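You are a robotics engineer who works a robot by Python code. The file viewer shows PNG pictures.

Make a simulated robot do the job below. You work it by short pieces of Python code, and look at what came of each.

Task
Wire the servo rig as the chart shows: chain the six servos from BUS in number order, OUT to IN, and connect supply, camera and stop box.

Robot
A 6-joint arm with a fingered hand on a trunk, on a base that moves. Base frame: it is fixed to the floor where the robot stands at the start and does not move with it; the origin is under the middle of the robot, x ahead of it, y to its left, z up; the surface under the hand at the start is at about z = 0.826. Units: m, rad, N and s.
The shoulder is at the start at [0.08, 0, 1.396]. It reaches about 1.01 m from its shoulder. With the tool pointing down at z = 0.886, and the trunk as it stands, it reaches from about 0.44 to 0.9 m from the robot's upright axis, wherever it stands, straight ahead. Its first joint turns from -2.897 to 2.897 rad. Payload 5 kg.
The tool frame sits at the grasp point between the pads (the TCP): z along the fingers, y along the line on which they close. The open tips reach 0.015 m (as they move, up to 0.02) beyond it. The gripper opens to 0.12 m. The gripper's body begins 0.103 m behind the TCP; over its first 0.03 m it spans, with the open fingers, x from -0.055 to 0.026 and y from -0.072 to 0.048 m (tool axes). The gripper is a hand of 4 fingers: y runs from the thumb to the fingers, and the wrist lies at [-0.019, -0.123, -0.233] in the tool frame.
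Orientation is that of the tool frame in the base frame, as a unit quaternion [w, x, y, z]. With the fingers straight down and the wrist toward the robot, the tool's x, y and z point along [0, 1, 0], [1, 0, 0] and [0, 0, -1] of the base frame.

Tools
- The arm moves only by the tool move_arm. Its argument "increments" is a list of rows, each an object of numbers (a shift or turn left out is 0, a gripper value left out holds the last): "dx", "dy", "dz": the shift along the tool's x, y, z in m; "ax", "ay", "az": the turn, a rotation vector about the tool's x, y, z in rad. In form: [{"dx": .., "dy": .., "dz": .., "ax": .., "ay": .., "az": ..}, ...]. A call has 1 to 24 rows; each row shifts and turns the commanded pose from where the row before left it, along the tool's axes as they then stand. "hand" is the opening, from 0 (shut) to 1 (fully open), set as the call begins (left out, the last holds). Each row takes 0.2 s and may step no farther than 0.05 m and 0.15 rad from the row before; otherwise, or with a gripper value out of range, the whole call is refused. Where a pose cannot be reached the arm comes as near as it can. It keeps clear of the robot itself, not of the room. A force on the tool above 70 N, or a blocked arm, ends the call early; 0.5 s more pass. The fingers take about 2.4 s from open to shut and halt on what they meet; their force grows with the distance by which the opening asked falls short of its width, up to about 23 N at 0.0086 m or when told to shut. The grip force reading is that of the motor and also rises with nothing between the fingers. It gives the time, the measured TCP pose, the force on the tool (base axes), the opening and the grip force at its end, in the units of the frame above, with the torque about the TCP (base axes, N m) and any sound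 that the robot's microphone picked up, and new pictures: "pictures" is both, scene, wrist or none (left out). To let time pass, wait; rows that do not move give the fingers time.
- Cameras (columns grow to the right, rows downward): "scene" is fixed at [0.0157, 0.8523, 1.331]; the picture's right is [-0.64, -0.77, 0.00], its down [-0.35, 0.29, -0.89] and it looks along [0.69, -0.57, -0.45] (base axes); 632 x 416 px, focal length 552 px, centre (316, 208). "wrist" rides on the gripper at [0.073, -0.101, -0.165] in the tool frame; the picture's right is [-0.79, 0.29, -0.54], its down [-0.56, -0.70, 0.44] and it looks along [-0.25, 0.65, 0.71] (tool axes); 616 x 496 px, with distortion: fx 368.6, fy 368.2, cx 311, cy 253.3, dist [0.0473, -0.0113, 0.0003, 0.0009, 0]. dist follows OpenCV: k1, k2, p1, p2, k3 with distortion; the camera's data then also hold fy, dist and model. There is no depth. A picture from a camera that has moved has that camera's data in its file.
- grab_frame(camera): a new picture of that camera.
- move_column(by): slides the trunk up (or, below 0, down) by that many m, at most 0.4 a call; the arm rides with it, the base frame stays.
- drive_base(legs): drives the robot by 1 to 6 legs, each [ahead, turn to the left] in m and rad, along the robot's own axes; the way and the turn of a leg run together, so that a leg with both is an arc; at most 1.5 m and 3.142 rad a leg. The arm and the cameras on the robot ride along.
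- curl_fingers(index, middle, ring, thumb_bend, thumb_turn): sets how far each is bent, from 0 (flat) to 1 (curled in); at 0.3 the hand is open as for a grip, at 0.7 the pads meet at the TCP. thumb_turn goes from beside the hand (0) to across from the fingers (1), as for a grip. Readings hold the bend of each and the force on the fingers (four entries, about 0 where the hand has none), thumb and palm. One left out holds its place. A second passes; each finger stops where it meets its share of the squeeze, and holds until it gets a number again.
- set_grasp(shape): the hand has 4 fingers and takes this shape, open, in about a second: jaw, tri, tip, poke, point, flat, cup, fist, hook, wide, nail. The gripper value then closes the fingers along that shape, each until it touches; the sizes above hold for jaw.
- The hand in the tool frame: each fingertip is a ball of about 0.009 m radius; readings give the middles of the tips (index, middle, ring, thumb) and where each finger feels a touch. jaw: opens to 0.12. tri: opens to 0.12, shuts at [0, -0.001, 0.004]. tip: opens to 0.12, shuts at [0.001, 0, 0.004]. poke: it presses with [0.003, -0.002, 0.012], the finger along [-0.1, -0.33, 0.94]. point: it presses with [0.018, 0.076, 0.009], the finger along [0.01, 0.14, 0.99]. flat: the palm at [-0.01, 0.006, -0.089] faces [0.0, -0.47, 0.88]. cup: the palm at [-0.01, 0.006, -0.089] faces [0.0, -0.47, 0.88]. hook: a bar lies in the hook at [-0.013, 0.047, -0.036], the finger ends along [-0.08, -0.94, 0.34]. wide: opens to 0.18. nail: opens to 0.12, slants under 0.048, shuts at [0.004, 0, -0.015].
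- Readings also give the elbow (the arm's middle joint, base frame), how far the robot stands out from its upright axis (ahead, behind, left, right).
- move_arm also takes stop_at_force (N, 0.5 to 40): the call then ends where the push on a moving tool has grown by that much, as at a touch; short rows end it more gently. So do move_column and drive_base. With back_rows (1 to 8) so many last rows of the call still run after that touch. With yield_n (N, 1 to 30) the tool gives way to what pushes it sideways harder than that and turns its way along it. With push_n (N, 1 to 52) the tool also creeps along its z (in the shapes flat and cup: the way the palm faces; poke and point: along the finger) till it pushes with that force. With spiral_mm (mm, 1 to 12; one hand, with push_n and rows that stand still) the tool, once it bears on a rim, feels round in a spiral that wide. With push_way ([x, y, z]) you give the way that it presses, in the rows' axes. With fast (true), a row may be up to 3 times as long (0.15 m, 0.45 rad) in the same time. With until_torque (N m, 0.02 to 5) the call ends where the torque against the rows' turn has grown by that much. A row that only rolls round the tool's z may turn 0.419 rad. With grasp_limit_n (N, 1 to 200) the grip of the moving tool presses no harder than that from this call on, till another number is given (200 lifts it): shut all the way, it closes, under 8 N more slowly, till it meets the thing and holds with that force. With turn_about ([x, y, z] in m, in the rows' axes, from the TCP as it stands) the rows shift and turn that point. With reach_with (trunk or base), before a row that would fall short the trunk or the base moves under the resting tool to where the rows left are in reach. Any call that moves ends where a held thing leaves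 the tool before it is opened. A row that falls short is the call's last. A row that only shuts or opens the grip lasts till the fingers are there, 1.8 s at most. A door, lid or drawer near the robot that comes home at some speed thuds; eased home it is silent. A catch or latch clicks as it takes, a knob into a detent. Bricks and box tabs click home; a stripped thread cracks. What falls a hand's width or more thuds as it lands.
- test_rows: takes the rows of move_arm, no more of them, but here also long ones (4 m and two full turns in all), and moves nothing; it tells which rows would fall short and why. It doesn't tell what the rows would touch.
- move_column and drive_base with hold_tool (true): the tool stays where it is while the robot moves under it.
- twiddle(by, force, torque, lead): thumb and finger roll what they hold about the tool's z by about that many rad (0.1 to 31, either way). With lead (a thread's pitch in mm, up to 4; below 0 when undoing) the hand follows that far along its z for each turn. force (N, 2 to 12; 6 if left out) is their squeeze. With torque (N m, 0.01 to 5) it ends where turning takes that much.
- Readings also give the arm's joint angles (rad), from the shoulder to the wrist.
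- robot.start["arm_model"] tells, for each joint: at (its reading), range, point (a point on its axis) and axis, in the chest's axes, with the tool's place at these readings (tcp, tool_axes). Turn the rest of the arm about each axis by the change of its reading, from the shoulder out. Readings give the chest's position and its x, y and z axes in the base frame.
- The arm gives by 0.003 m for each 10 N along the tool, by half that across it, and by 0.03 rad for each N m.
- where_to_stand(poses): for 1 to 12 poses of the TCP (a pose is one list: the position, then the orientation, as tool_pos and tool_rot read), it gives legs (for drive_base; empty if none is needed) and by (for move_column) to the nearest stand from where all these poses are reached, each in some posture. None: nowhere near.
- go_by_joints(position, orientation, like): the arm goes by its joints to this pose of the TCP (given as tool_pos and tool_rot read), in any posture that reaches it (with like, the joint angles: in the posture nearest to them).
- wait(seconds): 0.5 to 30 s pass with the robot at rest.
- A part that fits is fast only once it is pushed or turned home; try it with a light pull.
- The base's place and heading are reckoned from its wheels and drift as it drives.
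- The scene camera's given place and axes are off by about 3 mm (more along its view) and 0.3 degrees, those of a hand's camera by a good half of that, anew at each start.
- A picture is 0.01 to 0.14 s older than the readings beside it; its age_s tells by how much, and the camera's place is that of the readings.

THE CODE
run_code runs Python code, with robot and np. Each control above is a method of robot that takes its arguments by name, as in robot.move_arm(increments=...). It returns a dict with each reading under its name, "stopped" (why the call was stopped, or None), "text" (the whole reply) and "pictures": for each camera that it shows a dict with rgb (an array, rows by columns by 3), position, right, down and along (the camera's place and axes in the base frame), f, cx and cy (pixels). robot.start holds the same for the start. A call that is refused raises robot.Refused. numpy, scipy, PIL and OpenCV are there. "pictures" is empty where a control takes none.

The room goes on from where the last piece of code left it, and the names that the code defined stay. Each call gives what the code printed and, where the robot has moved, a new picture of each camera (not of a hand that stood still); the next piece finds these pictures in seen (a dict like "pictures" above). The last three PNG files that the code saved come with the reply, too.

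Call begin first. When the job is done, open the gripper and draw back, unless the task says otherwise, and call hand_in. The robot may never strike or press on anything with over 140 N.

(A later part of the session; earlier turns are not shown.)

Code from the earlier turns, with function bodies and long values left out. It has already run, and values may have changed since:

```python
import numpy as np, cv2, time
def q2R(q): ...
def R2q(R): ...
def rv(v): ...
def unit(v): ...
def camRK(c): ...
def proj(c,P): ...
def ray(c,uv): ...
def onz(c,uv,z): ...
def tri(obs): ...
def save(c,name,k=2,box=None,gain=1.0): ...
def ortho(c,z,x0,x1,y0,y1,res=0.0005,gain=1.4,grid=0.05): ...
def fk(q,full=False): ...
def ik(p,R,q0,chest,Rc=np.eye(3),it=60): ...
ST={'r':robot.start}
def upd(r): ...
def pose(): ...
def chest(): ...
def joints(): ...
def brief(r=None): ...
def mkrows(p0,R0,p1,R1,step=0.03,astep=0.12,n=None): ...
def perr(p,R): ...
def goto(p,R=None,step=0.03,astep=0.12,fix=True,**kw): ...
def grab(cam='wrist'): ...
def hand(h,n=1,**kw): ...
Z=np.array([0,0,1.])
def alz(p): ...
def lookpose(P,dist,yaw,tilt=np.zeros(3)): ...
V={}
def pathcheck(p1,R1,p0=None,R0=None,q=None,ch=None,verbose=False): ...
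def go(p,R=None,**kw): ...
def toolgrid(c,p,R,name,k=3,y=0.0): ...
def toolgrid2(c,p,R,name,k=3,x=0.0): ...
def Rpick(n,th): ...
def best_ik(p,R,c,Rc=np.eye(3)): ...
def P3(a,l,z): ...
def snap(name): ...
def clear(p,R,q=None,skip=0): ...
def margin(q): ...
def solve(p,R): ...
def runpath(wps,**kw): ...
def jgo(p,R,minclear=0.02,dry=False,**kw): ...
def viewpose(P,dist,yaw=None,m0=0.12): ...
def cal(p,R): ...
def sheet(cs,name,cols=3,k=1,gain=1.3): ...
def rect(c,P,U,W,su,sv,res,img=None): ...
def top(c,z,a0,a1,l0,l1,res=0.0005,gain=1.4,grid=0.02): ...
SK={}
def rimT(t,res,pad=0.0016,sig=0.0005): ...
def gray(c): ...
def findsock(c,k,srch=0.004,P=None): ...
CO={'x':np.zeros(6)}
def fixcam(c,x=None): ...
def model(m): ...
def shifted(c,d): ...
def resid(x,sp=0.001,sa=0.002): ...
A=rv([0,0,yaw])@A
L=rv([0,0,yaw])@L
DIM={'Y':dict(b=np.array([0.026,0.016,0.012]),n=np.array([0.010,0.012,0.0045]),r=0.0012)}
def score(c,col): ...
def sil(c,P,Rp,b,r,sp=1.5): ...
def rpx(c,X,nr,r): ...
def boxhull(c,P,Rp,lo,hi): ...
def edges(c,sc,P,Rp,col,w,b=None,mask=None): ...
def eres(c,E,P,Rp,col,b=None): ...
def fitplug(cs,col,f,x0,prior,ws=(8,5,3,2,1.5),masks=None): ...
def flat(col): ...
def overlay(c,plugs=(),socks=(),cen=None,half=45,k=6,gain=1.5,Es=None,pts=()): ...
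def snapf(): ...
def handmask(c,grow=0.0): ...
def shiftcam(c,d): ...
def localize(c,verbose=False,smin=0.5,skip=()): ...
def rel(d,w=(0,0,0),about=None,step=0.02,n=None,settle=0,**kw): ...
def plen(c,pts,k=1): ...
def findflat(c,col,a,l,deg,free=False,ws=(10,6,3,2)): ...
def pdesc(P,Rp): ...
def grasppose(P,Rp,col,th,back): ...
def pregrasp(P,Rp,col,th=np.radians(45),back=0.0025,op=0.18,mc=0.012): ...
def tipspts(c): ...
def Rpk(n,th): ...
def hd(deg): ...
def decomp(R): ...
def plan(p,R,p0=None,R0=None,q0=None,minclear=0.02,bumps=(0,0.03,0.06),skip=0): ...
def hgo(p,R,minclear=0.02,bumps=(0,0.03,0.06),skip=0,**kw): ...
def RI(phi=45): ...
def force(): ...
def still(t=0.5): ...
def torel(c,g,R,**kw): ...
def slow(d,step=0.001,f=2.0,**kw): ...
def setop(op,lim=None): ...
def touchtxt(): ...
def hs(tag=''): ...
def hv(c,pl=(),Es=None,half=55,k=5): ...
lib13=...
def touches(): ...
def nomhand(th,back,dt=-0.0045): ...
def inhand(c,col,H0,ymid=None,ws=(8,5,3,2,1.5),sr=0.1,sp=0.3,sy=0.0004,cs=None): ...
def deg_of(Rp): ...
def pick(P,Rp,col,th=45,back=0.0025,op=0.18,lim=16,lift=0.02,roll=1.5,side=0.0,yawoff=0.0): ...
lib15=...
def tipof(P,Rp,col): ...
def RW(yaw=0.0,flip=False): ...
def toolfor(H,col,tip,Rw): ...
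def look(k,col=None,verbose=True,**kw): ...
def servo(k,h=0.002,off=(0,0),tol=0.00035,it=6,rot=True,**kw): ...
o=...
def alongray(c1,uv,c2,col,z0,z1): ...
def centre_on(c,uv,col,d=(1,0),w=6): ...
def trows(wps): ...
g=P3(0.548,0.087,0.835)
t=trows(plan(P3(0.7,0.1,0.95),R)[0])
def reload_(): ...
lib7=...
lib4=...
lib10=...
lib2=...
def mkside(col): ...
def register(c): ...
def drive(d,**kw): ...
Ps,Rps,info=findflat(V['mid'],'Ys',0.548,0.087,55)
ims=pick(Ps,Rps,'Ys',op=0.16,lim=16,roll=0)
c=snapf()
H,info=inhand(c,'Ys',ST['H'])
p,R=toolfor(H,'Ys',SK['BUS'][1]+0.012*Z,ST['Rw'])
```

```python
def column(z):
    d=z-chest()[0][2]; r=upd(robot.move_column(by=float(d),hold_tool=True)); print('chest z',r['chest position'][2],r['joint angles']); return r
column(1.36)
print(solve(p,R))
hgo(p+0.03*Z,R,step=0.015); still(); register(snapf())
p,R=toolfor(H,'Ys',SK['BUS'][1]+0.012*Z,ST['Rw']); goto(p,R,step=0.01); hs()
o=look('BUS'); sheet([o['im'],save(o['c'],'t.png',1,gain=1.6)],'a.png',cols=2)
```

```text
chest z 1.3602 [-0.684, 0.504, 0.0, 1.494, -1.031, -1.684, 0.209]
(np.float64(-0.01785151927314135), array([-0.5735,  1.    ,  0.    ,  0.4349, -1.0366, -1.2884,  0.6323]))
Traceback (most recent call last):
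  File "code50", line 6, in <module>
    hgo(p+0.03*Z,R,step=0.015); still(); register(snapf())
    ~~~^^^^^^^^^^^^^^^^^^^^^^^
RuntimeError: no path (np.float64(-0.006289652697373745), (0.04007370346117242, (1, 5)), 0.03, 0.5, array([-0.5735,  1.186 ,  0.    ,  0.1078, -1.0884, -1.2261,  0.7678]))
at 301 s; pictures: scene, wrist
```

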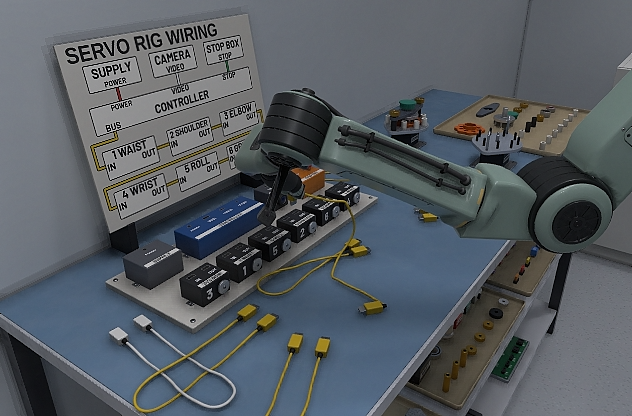

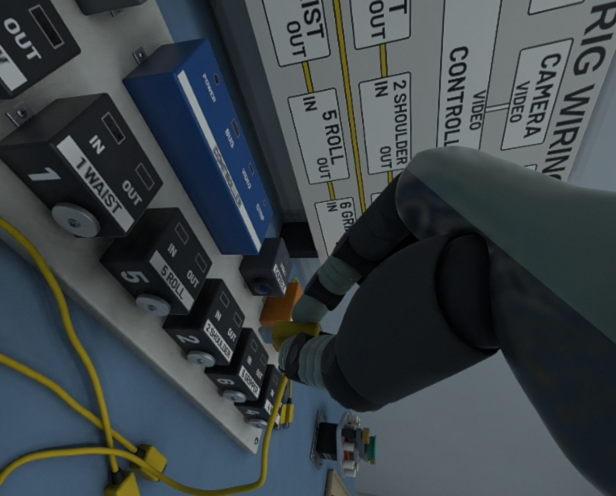

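```python
c0,Rc=chest()
for dz,da in [(-0.06,0),(-0.1,0),(-0.06,0.03),(0,0.03),(0,0.05)]:
    m,q=best_ik(p,R,c0+dz*Z+da*A,Rc); print(dz,da,round(m,2),q,fk(q,True)[2][2][2]+c0[2]+dz)
drive(0.03); column(1.31)
hgo(p+0.03*Z,R,step=0.015); still(); register(snapf())
p,R=toolfor(H,'Ys',SK['BUS'][1]+0.012*Z,ST['Rw']); goto(p,R,step=0.01); hs()
o=look('BUS'); sheet([o['im'],save(o['c'],'t.png',1,gain=1.6)],'a.png',cols=2)
```

```text
-0.06 0 0.38 [-0.574   1.0861  0.      0.411  -1.0382 -1.3317  0.5837] 1.1448806963565175
-0.1 0 0.57 [-0.574   1.0503  0.      0.6042 -1.0112 -1.4135  0.4465] 1.0914190922396745
-0.06 0.03 0.56 [-0.5978  0.9203  0.      0.7542 -1.0128 -1.4443  0.4421] 1.0845683035623677
0 0.03 0.45 [-0.5978  0.9645  0.      0.487  -1.0485 -1.3292  0.6365] 1.1601318517212202
0 0.05 0.61 [-0.6147  0.8597  0.      0.6996 -1.0297 -1.3983  0.5504] 1.123898191161475
base [0.107, 0.0297, 0.265]
chest z 1.3125 [-0.684, 0.548, 0.0, 1.569, -1.045, -1.745, 0.105]
loc [-0.0167 -3.4816  0.293 ] sd [0.13 0.08 0.13] {'SUP': 0.2, 'POWER': 0.12, 'BUS': 0.15, 'VIDEO': 0.09, 'STOP': 0.13, 'CAM': 0.33}
 z 0.9131 F [-0.3  0.1 -0.2] ff [6.8, 0.1, 0.0, 6.9] w 0.0084 tips [0.0018, 0.0121, 0.0055] [-0.0001, -0.0156, 0.0028] ['touch: [[0.0019, 0.0047, 0.0039], -, -, [0.0013, -0.0061, 0.0029]]']
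BUS tip-socket (A,L,Z) [ 2.99 -2.72 11.35] tilt [-2.8 -3.2 -1.6] | socks 6 sd [0.13 0.08 0.11] | in hand: centre [ 1.1 -1.3  8.7] pitch 48.6 w [-0.062 -0.998 -0.01 ] pinch at(n,w,t) [-3.6  0.1  2.9] n=27 med 0.10 inl 1.00
at 309 s; pictures: scene, wrist, a.png
```

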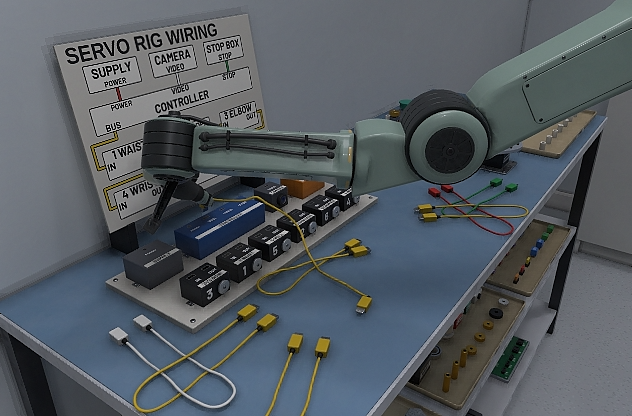

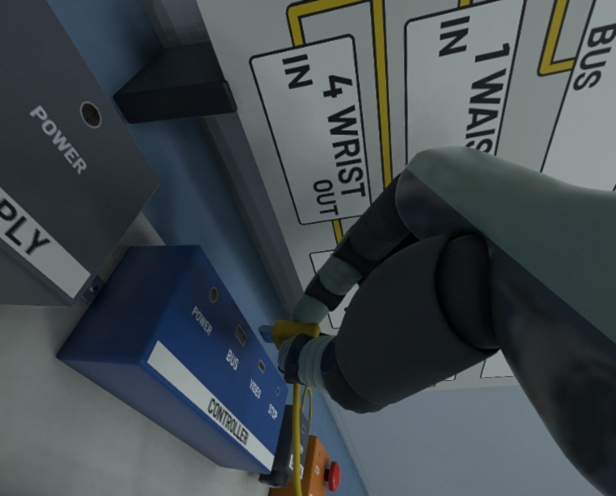

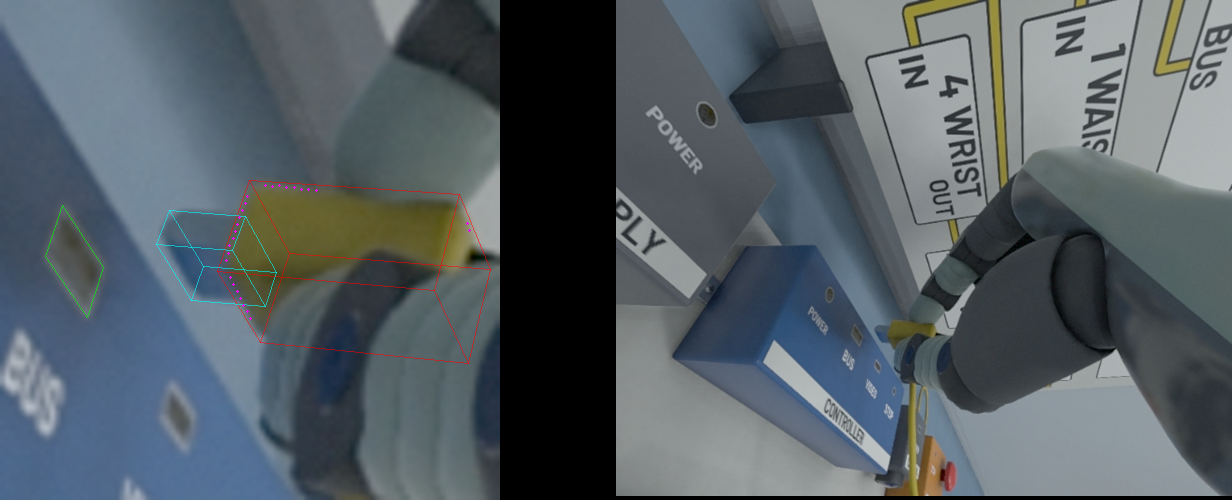

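```python
lib13=lib13+r'''
def pinch(n=4,reset=False):
    h=ST.setdefault('tch',[])
    if reset: h.clear()
    for i in range(n):
        upd(robot.move_arm(increments=[{}])); t=touches()
        if t[0] is None or t[3] is None: raise RuntimeError('nothing in the pinch %s'%(t,))
        h.append([t[0],t[3]])
    del h[:-14]
    return np.mean(h,axis=(0,1))
'''
lib15=lib15.replace("c,li=localize(snapf()); H,info=inhand(c,col,ST['H'],**kw)","ym=pinch(kw.pop('np_',2))+ST.get('yb',0)*np.array([0,1,0]); c,li=localize(snapf()); H,info=inhand(c,col,ST['H'],ymid=ym,sy=0.00015,sp=kw.pop('sp',0.03),sr=0.1,**kw)")
reload_()
print(pinch(12,True),np.std(ST['tch'],0))
o=look('BUS',sp=0.3); ST['H']=o['H']
o=servo('BUS',0.003); ims=[o['im']]
for i in range(10):
    e=alz(o['e']); F=force()
    if e[2]<-0.002 or F[2]>2.0: break
    k=0.7 if F[2]<0.8 else 0.3
    rel(P3(-e[0]*k,-e[1]*k,-0.001),settle=2); o=look('BUS'); still(); print('   F',alz(force()).round(1),ST['r']['finger forces'][0]); ims.append(o['im'])
sheet(ims[-3:],'a.png')
```

```text
[ 0.0016 -0.001   0.0033] [[0.0003 0.0004 0.0004]
 [0.0005 0.0003 0.0004]]
BUS tip-socket (A,L,Z) [ 3.26 -3.29 11.05] tilt [-2.6 -3.2 -1.7] | socks 6 sd [0.13 0.08 0.11] | in hand: centre [ 0.9 -1.   9.3] pitch 48.4 w [-0.06  -0.998 -0.012] pinch at(n,w,t) [-4.1  0.   4.5] n=27 med 0.12 inl 1.00
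BUS tip-socket (A,L,Z) [ 3.03 -3.09 11.08] tilt [-2.5 -2.6 -1.8] | socks 6 sd [0.13 0.08 0.11] | in hand: centre [ 1.  -1.   9.2] pitch 48.3 w [-0.066 -0.998 -0.021] pinch at(n,w,t) [-4.   0.   4.3] n=27 med 0.11 inl 1.00
BUS tip-socket (A,L,Z) [ 0.65 -0.18  3.06] tilt [-0.8 -0.   0. ] | socks 3 sd [0.17 0.08 0.16] | in hand: centre [ 1.  -1.1  9. ] pitch 49.0 w [-0.07  -0.997 -0.023] pinch at(n,w,t) [-3.9  0.   4.1] n=27 med 0.25 inl 1.00
BUS tip-socket (A,L,Z) [ 0.41 -1.11  2.69] tilt [-0.9 -0.7  1.5] | socks 3 sd [0.18 0.08 0.16] | in hand: centre [ 0.8 -0.9  9.3] pitch 49.1 w [-0.082 -0.997  0.005] pinch at(n,w,t) [-4.   0.   4.4] n=27 med 0.22 inl 0.96
BUS tip-socket (A,L,Z) [-0.99  0.08  2.41] tilt [-0.6  1.1  1.5] | socks 3 sd [0.18 0.09 0.16] | in hand: centre [ 0.3 -1.   9.7] pitch 48.9 w [-0.103 -0.994 -0.019] pinch at(n,w,t) [-4.   0.   4.9] n=27 med 0.12 inl 1.00
BUS tip-socket (A,L,Z) [0.46 0.6  2.93] tilt [-0.4  0.1  2.7] | socks 3 sd [0.18 0.08 0.17] | in hand: centre [ 0.2 -0.9 10. ] pitch 48.8 w [-0.109 -0.994  0.005] pinch at(n,w,t) [-4.2  0.   5.1] n=26 med 0.07 inl 0.96
BUS tip-socket (A,L,Z) [-0.63  0.22  2.82] tilt [-0.5  0.9  1.9] | socks 3 sd [0.18 0.08 0.16] | in hand: centre [ 0.2 -1.   9.8] pitch 48.8 w [-0.104 -0.994 -0.013] pinch at(n,w,t) [-4.2  0.   4.7] n=27 med 0.10 inl 0.96
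BUS tip-socket (A,L,Z) [-0.06  0.39  3.39] tilt [-0.9  0.8  1.7] | socks 3 sd [0.17 0.08 0.15] | in hand: centre [ 0.9 -1.1  9.1] pitch 49.2 w [-0.101 -0.995 -0.014] pinch at(n,w,t) [-4.1  0.   3.7] n=28 med 0.16 inl 1.00
BUS tip-socket (A,L,Z) [0.2  0.43 2.28] tilt [-0.7  0.4  1.4] | socks 3 sd [0.19 0.08 0.17] | in hand: centre [ 0.8 -1.1  9.3] pitch 48.9 w [-0.093 -0.996 -0.013] pinch at(n,w,t) [-4.   0.   3.9] n=28 med 0.16 inl 1.00
   F [ 0.3 -0.3  0.5] 6.8
BUS tip-socket (A,L,Z) [ 0.27 -1.21  0.8 ] tilt [-0.8 -0.1  1.7] | socks 3 sd [0.19 0.08 0.17] | in hand: centre [ 0.7 -1.   9.5] pitch 49.0 w [-0.093 -0.996 -0.003] pinch at(n,w,t) [-4.1  0.   4.1] n=27 med 0.15 inl 0.96
   F [-0.6 -0.4 -0.1] 6.8
BUS tip-socket (A,L,Z) [ 0.47 -0.42 -0.33] tilt [-0.9 -0.7  1.8] | socks 3 sd [0.18 0.08 0.17] | in hand: centre [ 0.5 -0.9  9.6] pitch 49.1 w [-0.086 -0.996  0.007] pinch at(n,w,t) [-4.   0.   4.3] n=27 med 0.17 inl 1.00
   F [ 0.4 -0.2  0.3] 6.9
BUS tip-socket (A,L,Z) [ 0.74 -0.41 -0.94] tilt [-0.8 -0.8  3.1] | socks 3 sd [0.19 0.09 0.18] | in hand: centre [ 0.3 -0.7 10. ] pitch 49.0 w [-0.101 -0.995  0.023] pinch at(n,w,t) [-3.9  0.   4.8] n=26 med 0.15 inl 1.00
   F [-0.3  0.3  0.4] 6.8
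BUS tip-socket (A,L,Z) [-0.25  0.84 -1.08] tilt [-1.4  0.5  2.5] | socks 3 sd [0.19 0.09 0.17] | in hand: centre [ 0.2 -0.7  8.8] pitch 49.7 w [-0.109 -0.994 -0.001] pinch at(n,w,t) [-2.9  0.   4. ] n=25 med 0.21 inl 1.00
   F [0.8 0.4 0.8] 7.0
BUS tip-socket (A,L,Z) [ 2.38 -1.1  -2.63] tilt [-1.  -4.3  7.3] | socks 3 sd [0.2  0.09 0.17] | in hand: centre [-1.   0.4 11.5] pitch 48.9 w [-0.117 -0.986  0.115] pinch at(n,w,t) [-4.   0.   6.7] n=22 med 0.16 inl 0.96
   F [ 0.  -0.1  1.2] 7.4
at 335 s; pictures: scene, wrist, a.png
```

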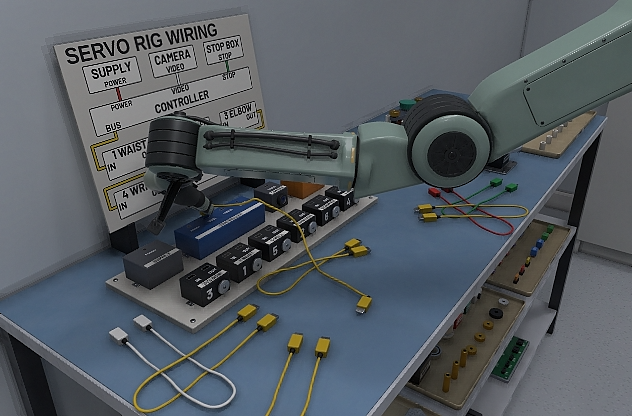

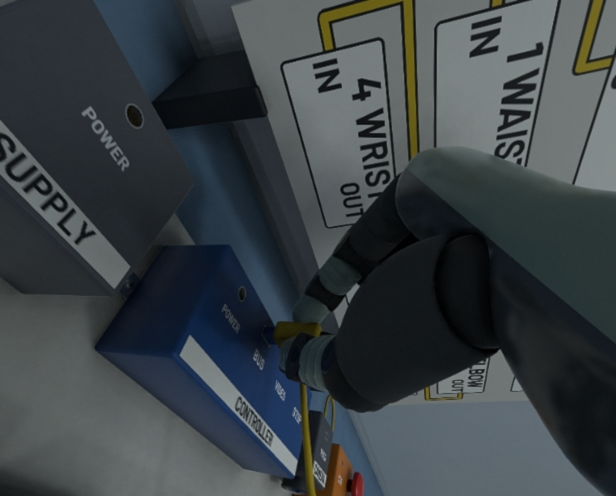

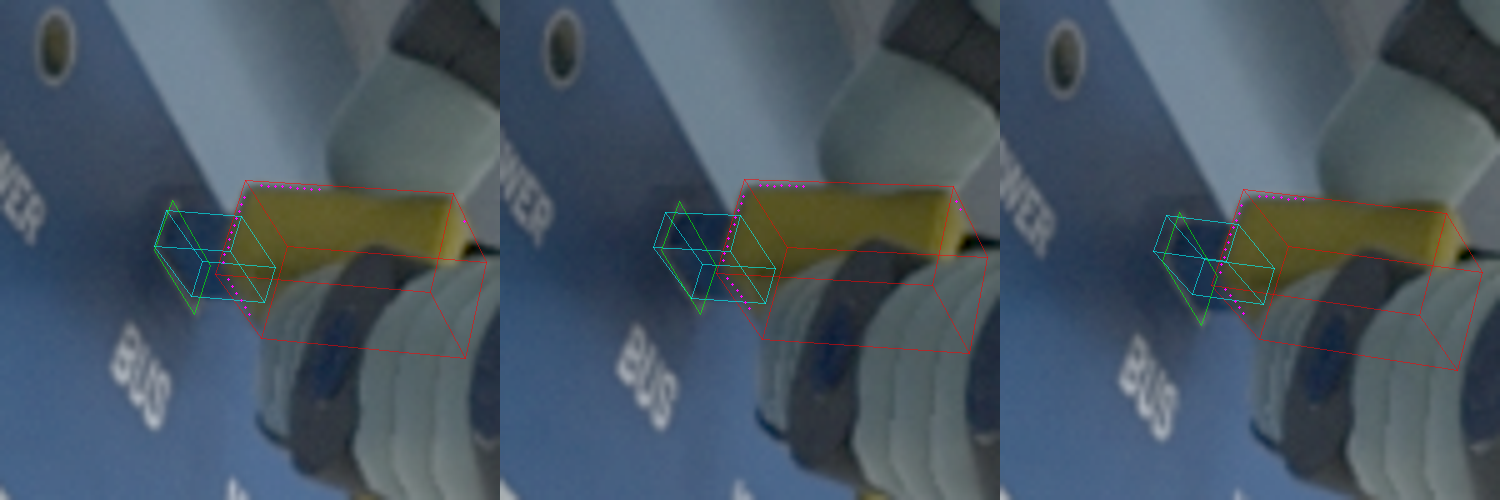

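```python
o=look('BUS',sp=0.3,np_=5); c=o['c']
im2=overlay(c,[],['BUS'],cen=(280,335),half=32,k=14,gain=2.2)
im3=overlay(c,[(o['P'],o['Rp'],'Ys')],['BUS'],cen=(280,335),half=32,k=14,gain=2.2)
sheet([im2,im3],'a.png',cols=2); hs()
```

```text
BUS tip-socket (A,L,Z) [ 2.21 -3.61 -2.23] tilt [-8.9 -3.7  3.2] | socks 3 sd [0.2  0.09 0.17] | in hand: centre [-0.7  0.2 10.9] pitch 56.9 w [-0.075 -0.995  0.061] pinch at(n,w,t) [-4.6  0.   5.2] n=23 med 0.14 inl 0.92
 z 0.8998 F [0.6 0.3 1.2] ff [7.4, 0.0, 0.0, 7.1] w 0.0077 tips [0.0021, 0.0121, 0.0052] [-0.0002, -0.0136, 0.0038] ['touch: [[0.002, 0.006, 0.0052], -, -, [0.0004, -0.0063, 0.0034]]']
at 337 s; pictures: scene, wrist, a.png
```

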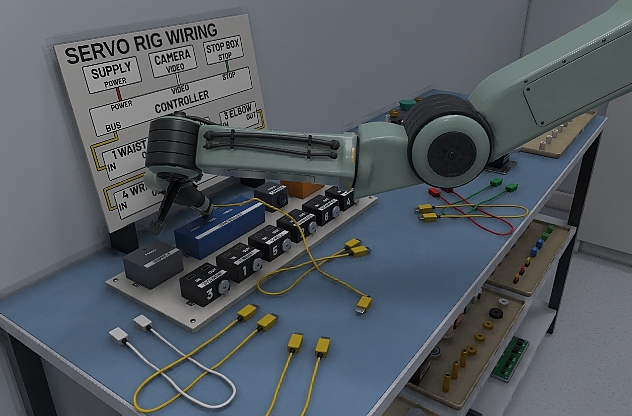

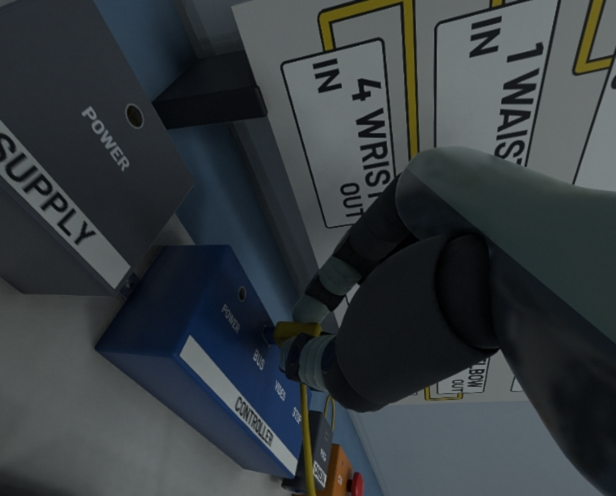

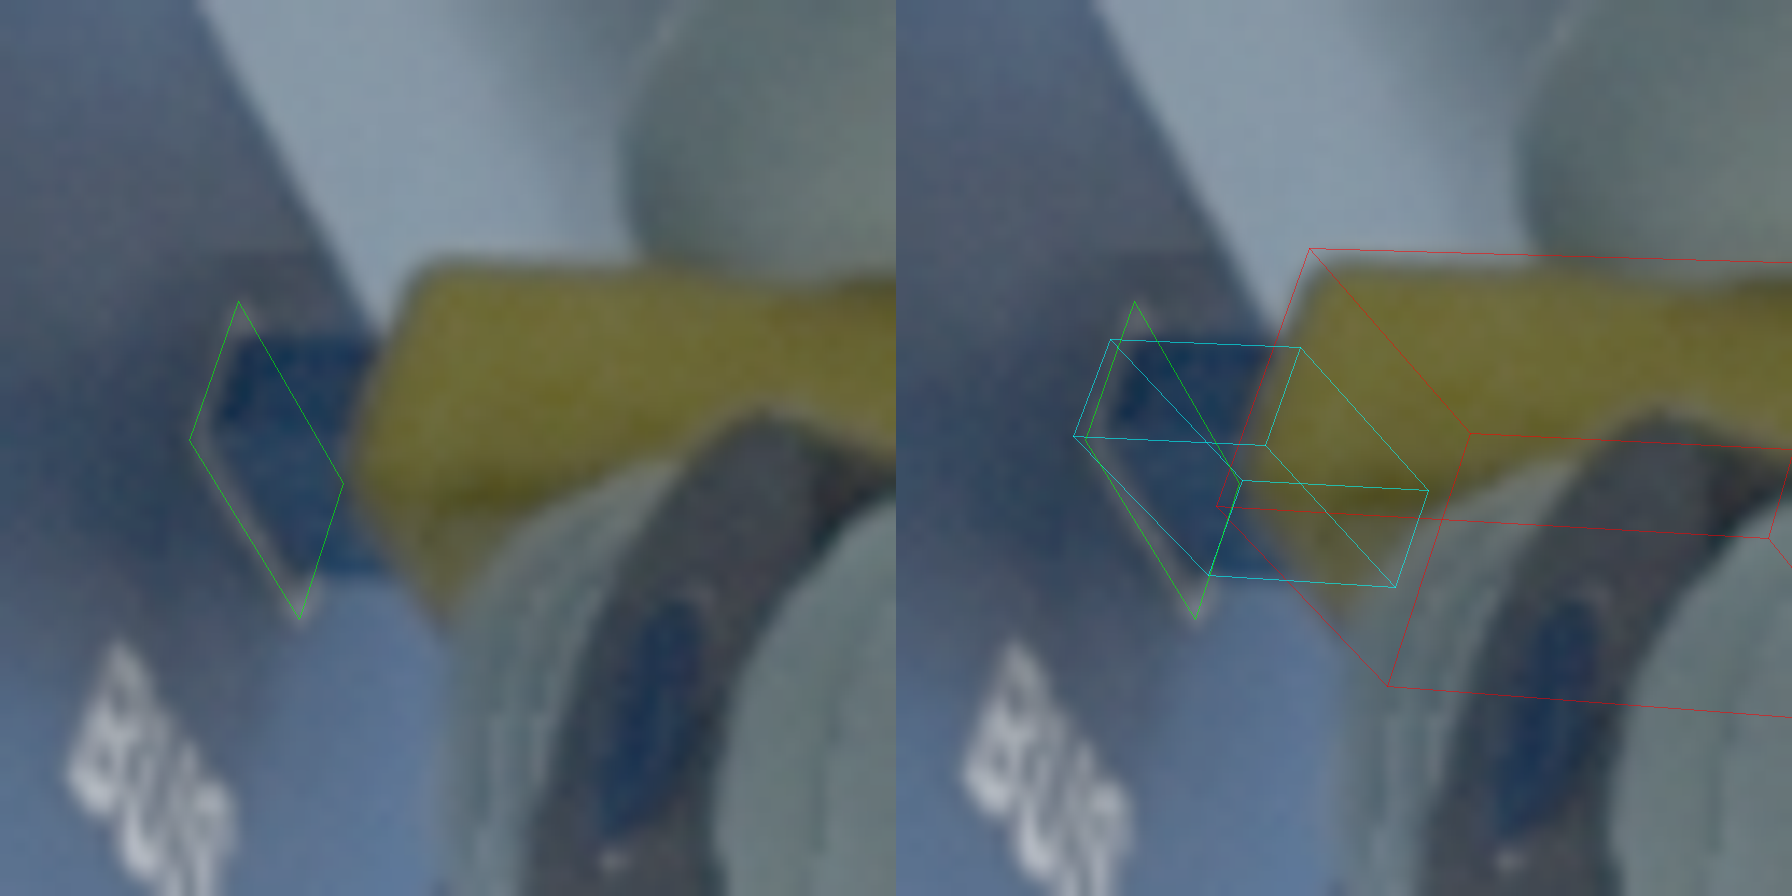

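```python
def pinchoff(k,c=None):
    if c is None: c,li=localize(snapf(),skip=(k,))
    m=np.mean(ST['tch'],axis=(0,1)); return alz(c['tool'][0]+c['tool'][1]@m-SK[k][1])*1000,c
def zoom(c,k,half=40,kk=6): return overlay(c,[],[k],cen=(285,335),half=half,k=kk,gain=2.2)
ims=[]
e,c=pinchoff('BUS'); print('pinch',e.round(2)); ims.append(zoom(c,'BUS'))
for i in range(5):
    rel(-0.001*Z,n=2,settle=1); F=still(); pinch(1); e,c=pinchoff('BUS'); print('pinch',e.round(2),'F',alz(F).round(1),ST['r']['finger forces'][0],touches()[0],touches()[3]); ims.append(zoom(c,'BUS'))
    if F[2]>3.5: break
sheet(ims,'a.png')
```

```text
pinch [ 0.03  5.6  23.16]
pinch [ 0.81  4.97 23.11] F [0.6 0.3 1.9] 14.6 [0.0021, 0.0049, 0.0049] [0.0011, -0.0062, 0.0043]
pinch [ 1.    5.01 22.58] F [ 1.6 -0.8  4.1] 15.9 [0.0033, 0.0058, 0.0052] [0.0012, -0.0062, 0.0039]
at 341 s; pictures: scene, wrist, a.png
```

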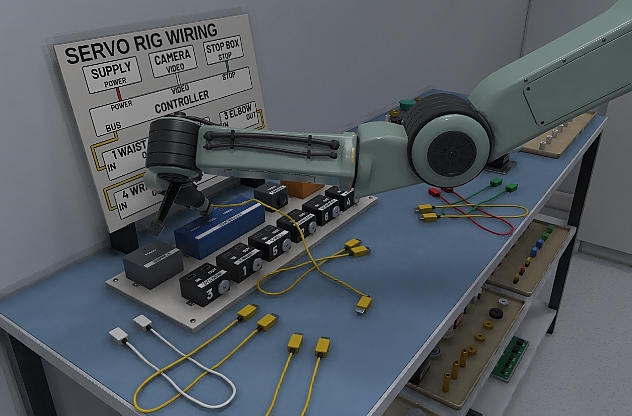

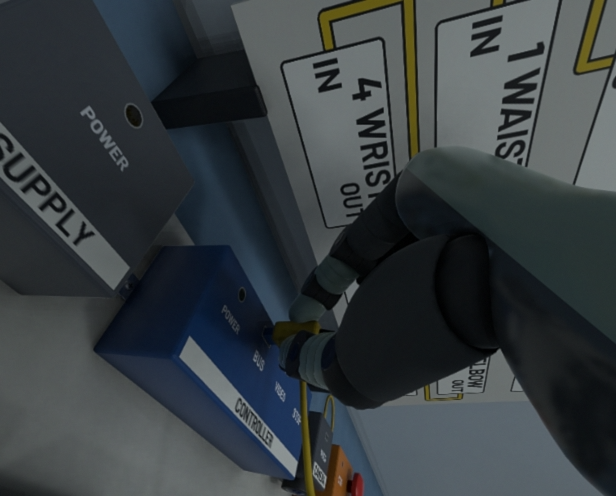

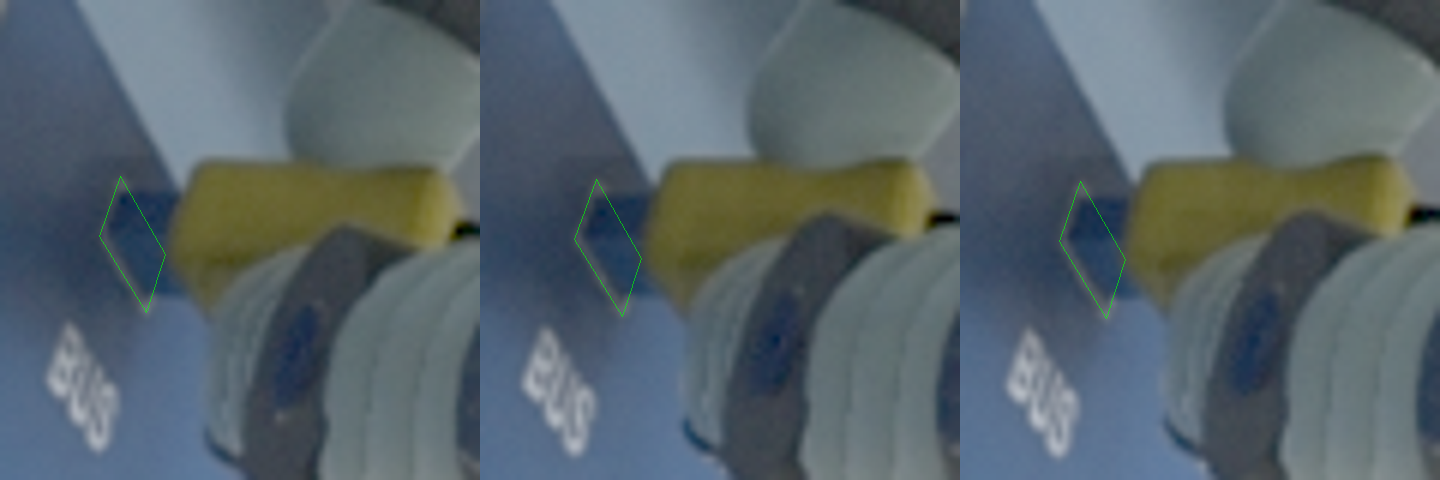

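```python
lib18=r'''
def insock(c,k,col=None,Rw=None,d0=0.002,mask=True,ws=(6,4,3,2,1.5),sl=0.0003,sa=0.2,sz=None):
    """fit with the nose in the mouth: x = depth, mouth offset A, L, turn A, L, Z"""
    col=col or ST['col']; Rw=ST.get('Rw',RW()) if Rw is None else Rw; ln=DIM[col]['b'][0]/2+DIM[col]['n'][0]
    def f(x):
        Rp=rv(P3(*x[3:]))@Rw; return SK[k][1]+P3(x[1],x[2],0)-Rp[:,0]*(ln-x[0]),Rp
    x,info=fitplug([c],col,f,[d0,0,0,0,0,0],lambda x:np.r_[x[1:3]/sl,x[3:5]/sa,x[5]/(sz or min(sa,0.1)),(x[0]-d0)/0.01],ws=ws,masks=[handmask(c,0.0012)] if mask else None)
    P,Rp=f(x); sd=np.sqrt(np.diag(info['cov']))
    info['txt']='depth %.1f off %s top leans (A,L) %.1f %.1f yaw %.1f sd %s n=%d med %.2f'%(x[0]*1000,(x[1:3]*1000).round(1),np.degrees(x[4]),-np.degrees(x[3]),np.degrees(x[5]),np.degrees(sd[3:]).round(1),info['n'],info['med'])
    info['x']=x
    return P,Rp,info
'''
exec(lib18); open('lib18.py','w').write(lib18)
P,Rp,info=insock(c,'BUS'); print(info['txt'])
m=c['tool'][0]+c['tool'][1]@np.mean(ST['tch'],axis=(0,1)); print(Rp.T@(m-P)*1000)
P0,Rp0,info0=insock(o['c'],'BUS'); print(info0['txt'])
sheet([overlay(c,[(P,Rp,'Ys')],['BUS'],cen=(285,335),half=42,k=10,gain=2.2,Es=info['Es'][0]),save(grab('scene'),'t.png',10,(170,170,254,254),1.5)],'a.png',cols=2)
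```

```text
depth 3.3 off [-0.1 -0.1] top leans (A,L) 4.2 -1.0 yaw -1.3 sd [4.5 2.3 3.9] n=21 med 0.17
[-3.7757  0.6674  5.495 ]
depth 1.5 off [-0.1 -0.1] top leans (A,L) -0.6 4.1 yaw 2.1 sd [4. 2. 3.] n=23 med 0.27
at 341 s; pictures: a.png
```

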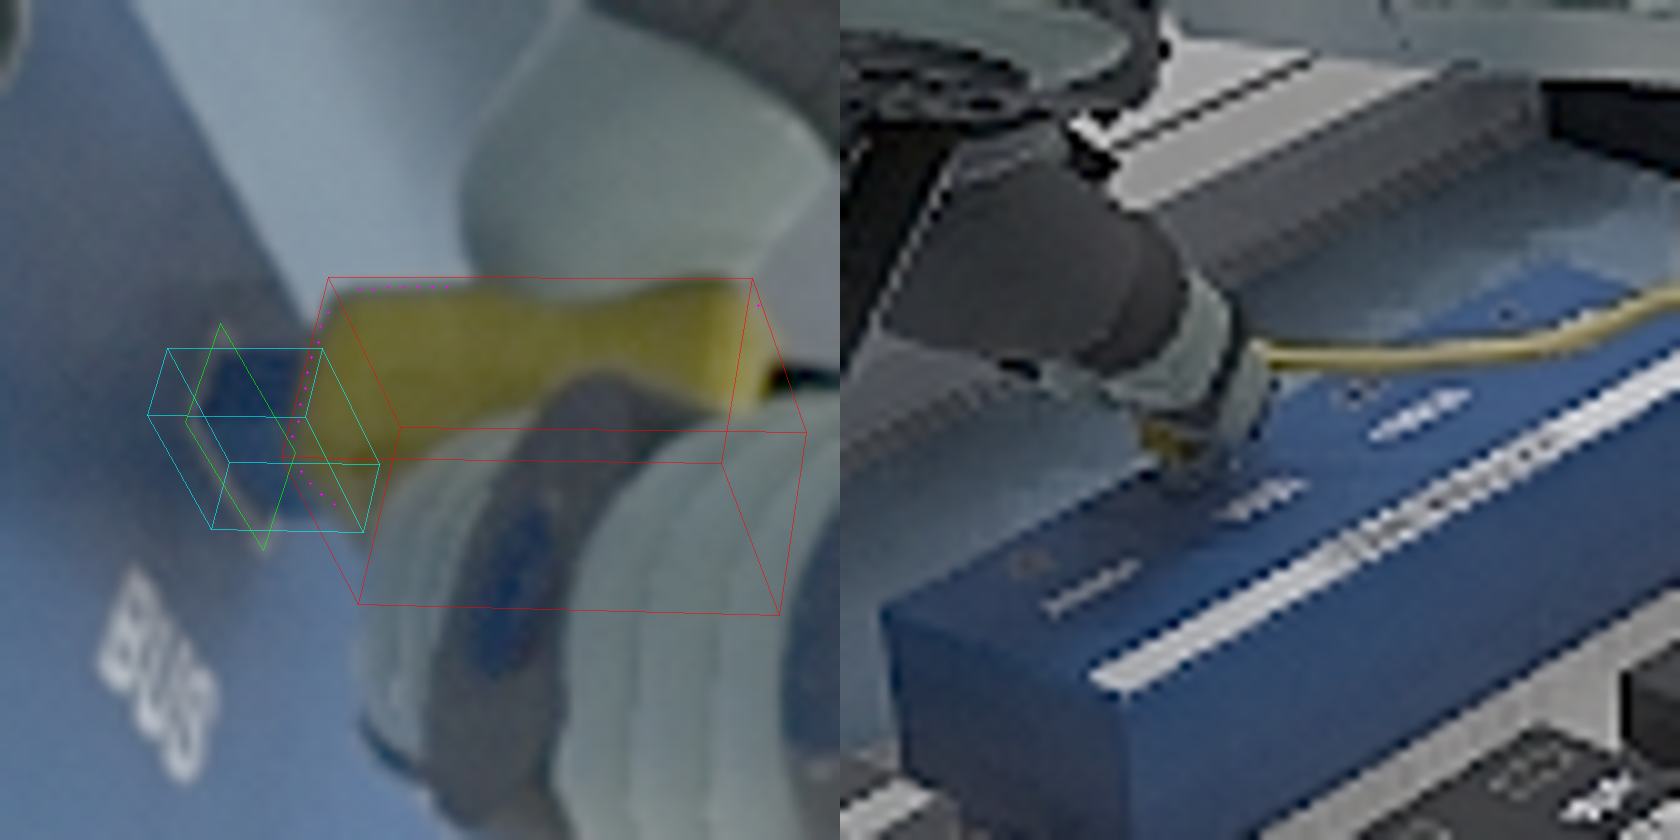

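```python
ims=[]
def state(k,tag='',d0=0.003):
    F=still(); pinch(1); e,c=pinchoff(k); P,Rp,info=insock(c,k,d0=d0); r=ST['r']
    print(tag,'pinch',e.round(1),'F',alz(F).round(1),'ff',r['finger forces'][0],info['txt']); return dict(c=c,F=F,x=info['x'],im=overlay(c,[(P,Rp,ST['col'])],[k],cen=(285,335),half=40,k=6,gain=2.2),e=e)
setop(0,8); s=state('BUS'); ims.append(s['im'])
for i in range(5):
    F=s['F']; lat=np.r_[F[:2],0]*0.0003
    rel(-0.001*Z+lat,n=2,settle=1); s=state('BUS',d0=s['x'][0]); ims.append(s['im'])
    if s['F'][2]>6: break
sheet(ims,'a.png')
```

```text
pinch [ 0.3  5.2 21.8] F [-0.5 -0.3  3.4] ff 7.8 depth 3.5 off [-0. -0.] top leans (A,L) -0.2 0.0 yaw -2.5 sd [5.7 2.9 4.5] n=18 med 0.08
 pinch [-0.9  5.5 21.8] F [0.2 0.1 4. ] ff 7.6 depth 3.8 off [-0.1 -0. ] top leans (A,L) -2.7 -1.0 yaw -0.8 sd [6.2 2.9 4.3] n=19 med 0.08
 pinch [-0.2  4.7 20.9] F [0.  1.  4.7] ff 7.7 depth 4.5 off [-0.1 -0. ] top leans (A,L) -1.2 -3.5 yaw -2.0 sd [5.8 2.7 4.3] n=19 med 0.06
 pinch [ 0.6  5.1 20.2] F [-0.4  1.   5.9] ff 8.2 depth 4.5 off [-0.1 -0. ] top leans (A,L) 2.0 -1.7 yaw 0.4 sd [6.  2.9 4.6] n=19 med 0.09
 pinch [ 0.3  5.6 20. ] F [0.1 0.9 6.3] ff 8.3 depth 4.5 off [-0.1 -0. ] top leans (A,L) 2.0 -0.4 yaw 1.2 sd [6.1 2.9 4.6] n=19 med 0.05
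at 349 s; pictures: scene, wrist, a.png
```

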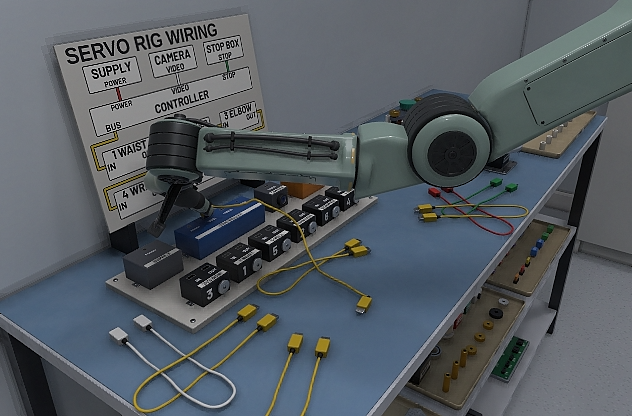

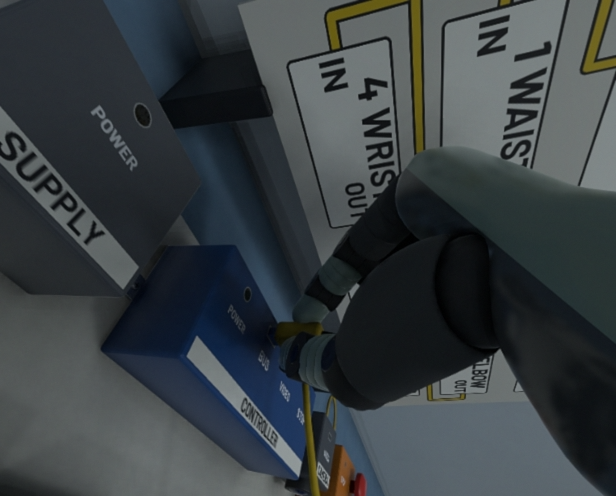

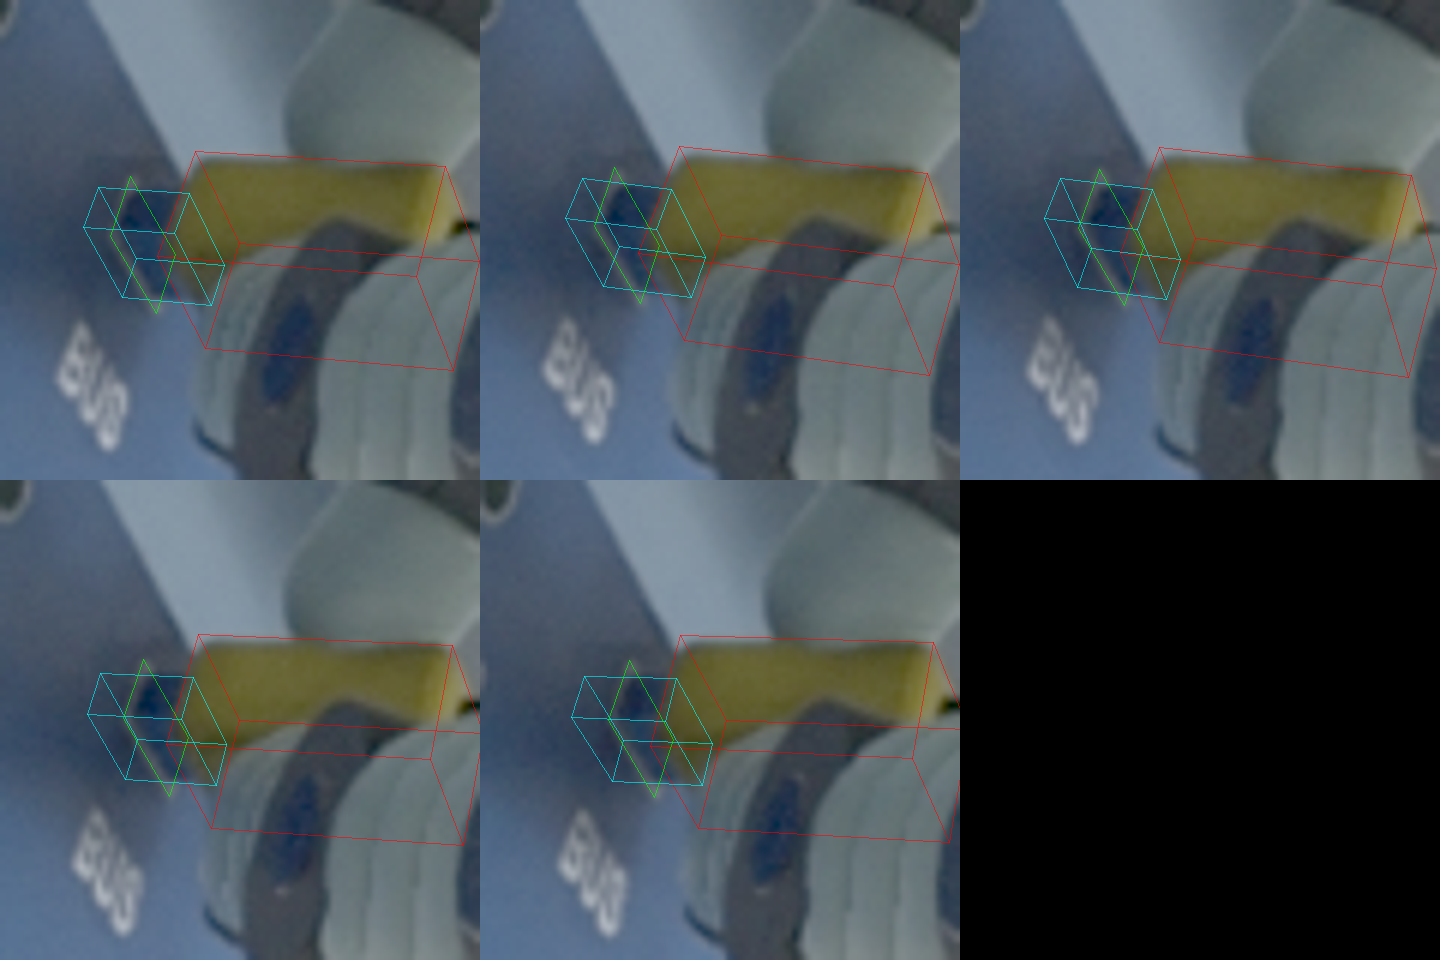

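```python
ims=[]; setop(0,11)
for i in range(9):
    F=s['F']; lat=np.r_[F[:2],0]*0.0002
    rel(-0.0012*Z+lat,n=2,settle=1); s=state('BUS',d0=s['x'][0]); ims.append(s['im'])
    if s['F'][2]>13 or s['e'][2]<11.5: break
sheet(ims[-3:],'a.png')
```

```text
pinch [ 0.5  5.9 19.7] F [0.9 1.  6.7] ff 11.2 depth 5.1 off [-0.1 -0. ] top leans (A,L) 4.6 0.3 yaw 3.0 sd [4.7 2.3 3.8] n=21 med 0.06
 pinch [ 0.6  6.4 18.6] F [1.1 1.6 8. ] ff 11.3 depth 5.2 off [-0.1 -0.1] top leans (A,L) 3.4 4.3 yaw 2.6 sd [3.9 1.8 3.4] n=20 med 0.06
 pinch [ 0.6  6.5 18.5] F [0.7 1.6 8.9] ff 10.8 depth 6.1 off [-0.1 -0. ] top leans (A,L) 3.7 0.9 yaw 1.4 sd [5.9 2.4 4.4] n=15 med 0.05
 pinch [ 0.3  6.5 16.7] F [0.6 1.5 8.2] ff 11.1 depth 6.9 off [-0.1 -0.1] top leans (A,L) -0.6 4.4 yaw 0.7 sd [8.8 5.5 4.9] n=10 med 0.12
 pinch [ 0.5  6.8 16. ] F [-0.6  0.6  9.8] ff 10.7 depth 7.0 off [-0.1 -0.1] top leans (A,L) 1.4 3.4 yaw 1.6 sd [9.4 6.2 5. ] n=9 med 0.14
 pinch [ 0.4  6.8 15.6] F [-0.2  1.  10.7] ff 11.1 depth 7.3 off [-0.1 -0.1] top leans (A,L) 1.4 5.3 yaw 1.1 sd [6.7 2.4 4.8] n=11 med 0.24
 pinch [ 0.1  7.1 14.9] F [ 0.5 -0.5 12.7] ff 11.5 depth 7.2 off [-0. -0.] top leans (A,L) 1.0 0.7 yaw 0.0 sd [9.8 7.7 5.6] n=2 med 0.12
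 pinch [ 0.5  7.2 14. ] F [-0.9  0.3 12.7] ff 10.7 depth 7.1 off [-0. -0.] top leans (A,L) 3.7 2.6 yaw 0.0 sd [9.5 7.1 5.7] n=3 med 0.11
 pinch [ 0.4  7.  13.3] F [-0.7  0.3 12.8] ff 11.0 depth 7.0 off [-0. -0.] top leans (A,L) 2.0 1.2 yaw 0.5 sd [9.8 7.3 5.4] n=4 med 0.01
at 363 s; pictures: scene, wrist, a.png
```

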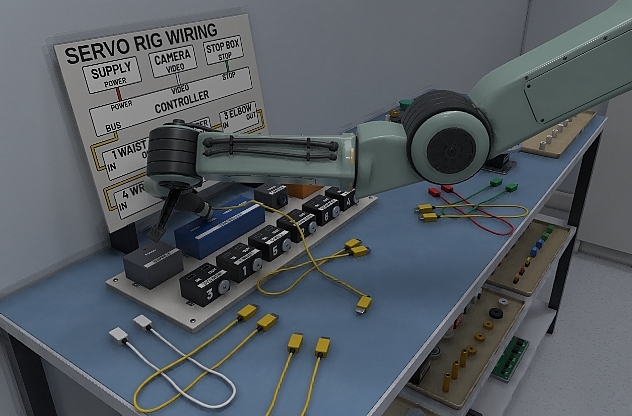

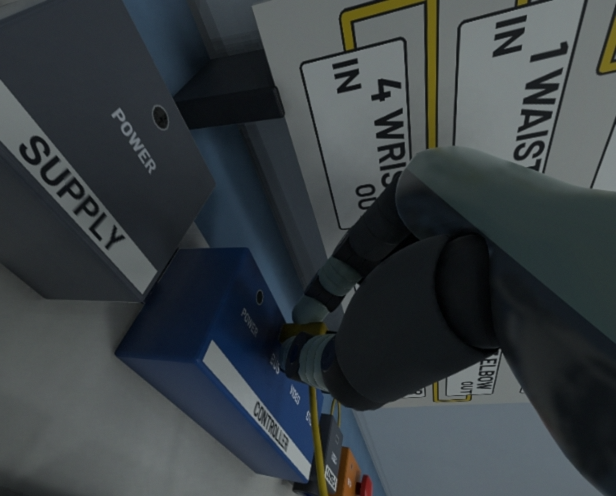

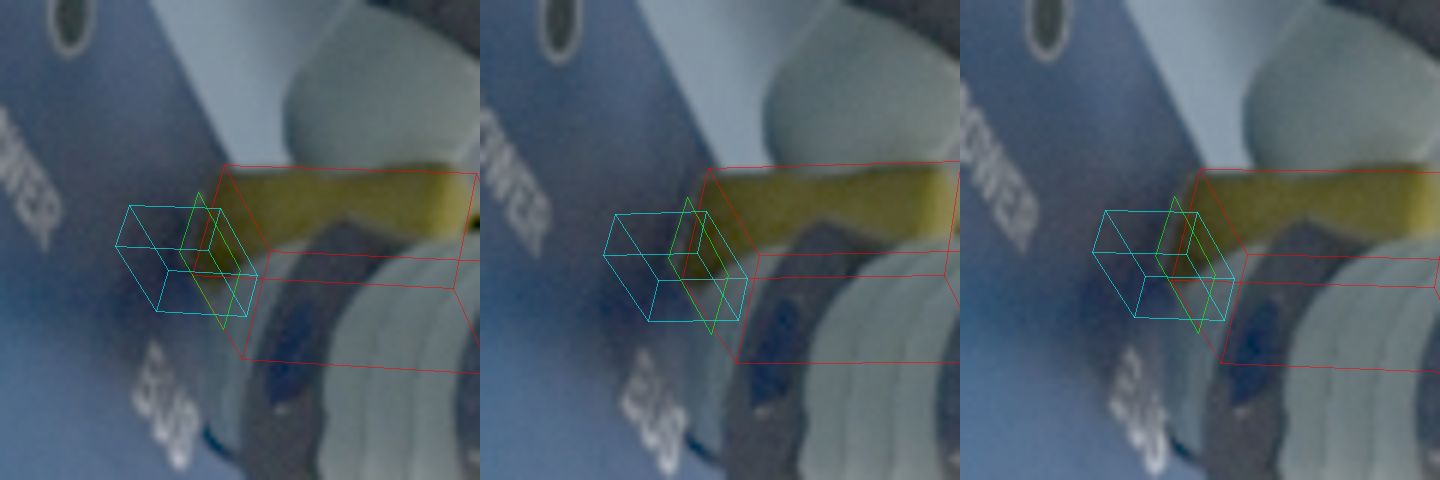

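```python
rel(0.003*Z,n=3); hs(); setop(0.22); hs()
rel(0.02*Z+0.02*L,step=0.01); still()
c,li=localize(snapf(),True,skip=('BUS',)); P,Rp,info=insock(c,'BUS',d0=0.008); print(info['txt'])
ims=[overlay(c,[(P,Rp,'Ys')],['BUS'],half=40,k=8,gain=2.2,Es=info['Es'][0]),overlay(c,[],[],cen=proj(c,P),half=40,k=8,gain=2.2)]
sheet(ims,'a.png',cols=2)
```

```text
z 0.8899 F [ 1.  -0.   8.8] ff [11.7, 0.0, 0.0, 10.5] w 0.0065 tips [0.0016, 0.0101, 0.005] [0.0004, -0.0131, 0.0021] ['touch: [[0.0015, 0.0044, 0.0057], -, -, [0.0011, -0.0064, 0.0038]]']
 z 0.8908 F [-0.1  0.3 -0.2] ff [0.0, 0.0, 0.1, 0.1] w 0.0252 tips [0.0009, 0.0216, 0.0051] [0.0, -0.0226, 0.0037] []
loc [ 0.5948  1.3078 -0.5166] sd [0.22 0.13 0.2 ] {'SUP': 0.03, 'POWER': 0.12, 'CAM': 0.13}
depth 7.3 off [-0.2 -0.1] top leans (A,L) 1.3 5.9 yaw 1.7 sd [3.4 2.  2.3] n=36 med 0.05
at 369 s; pictures: scene, wrist, a.png
```

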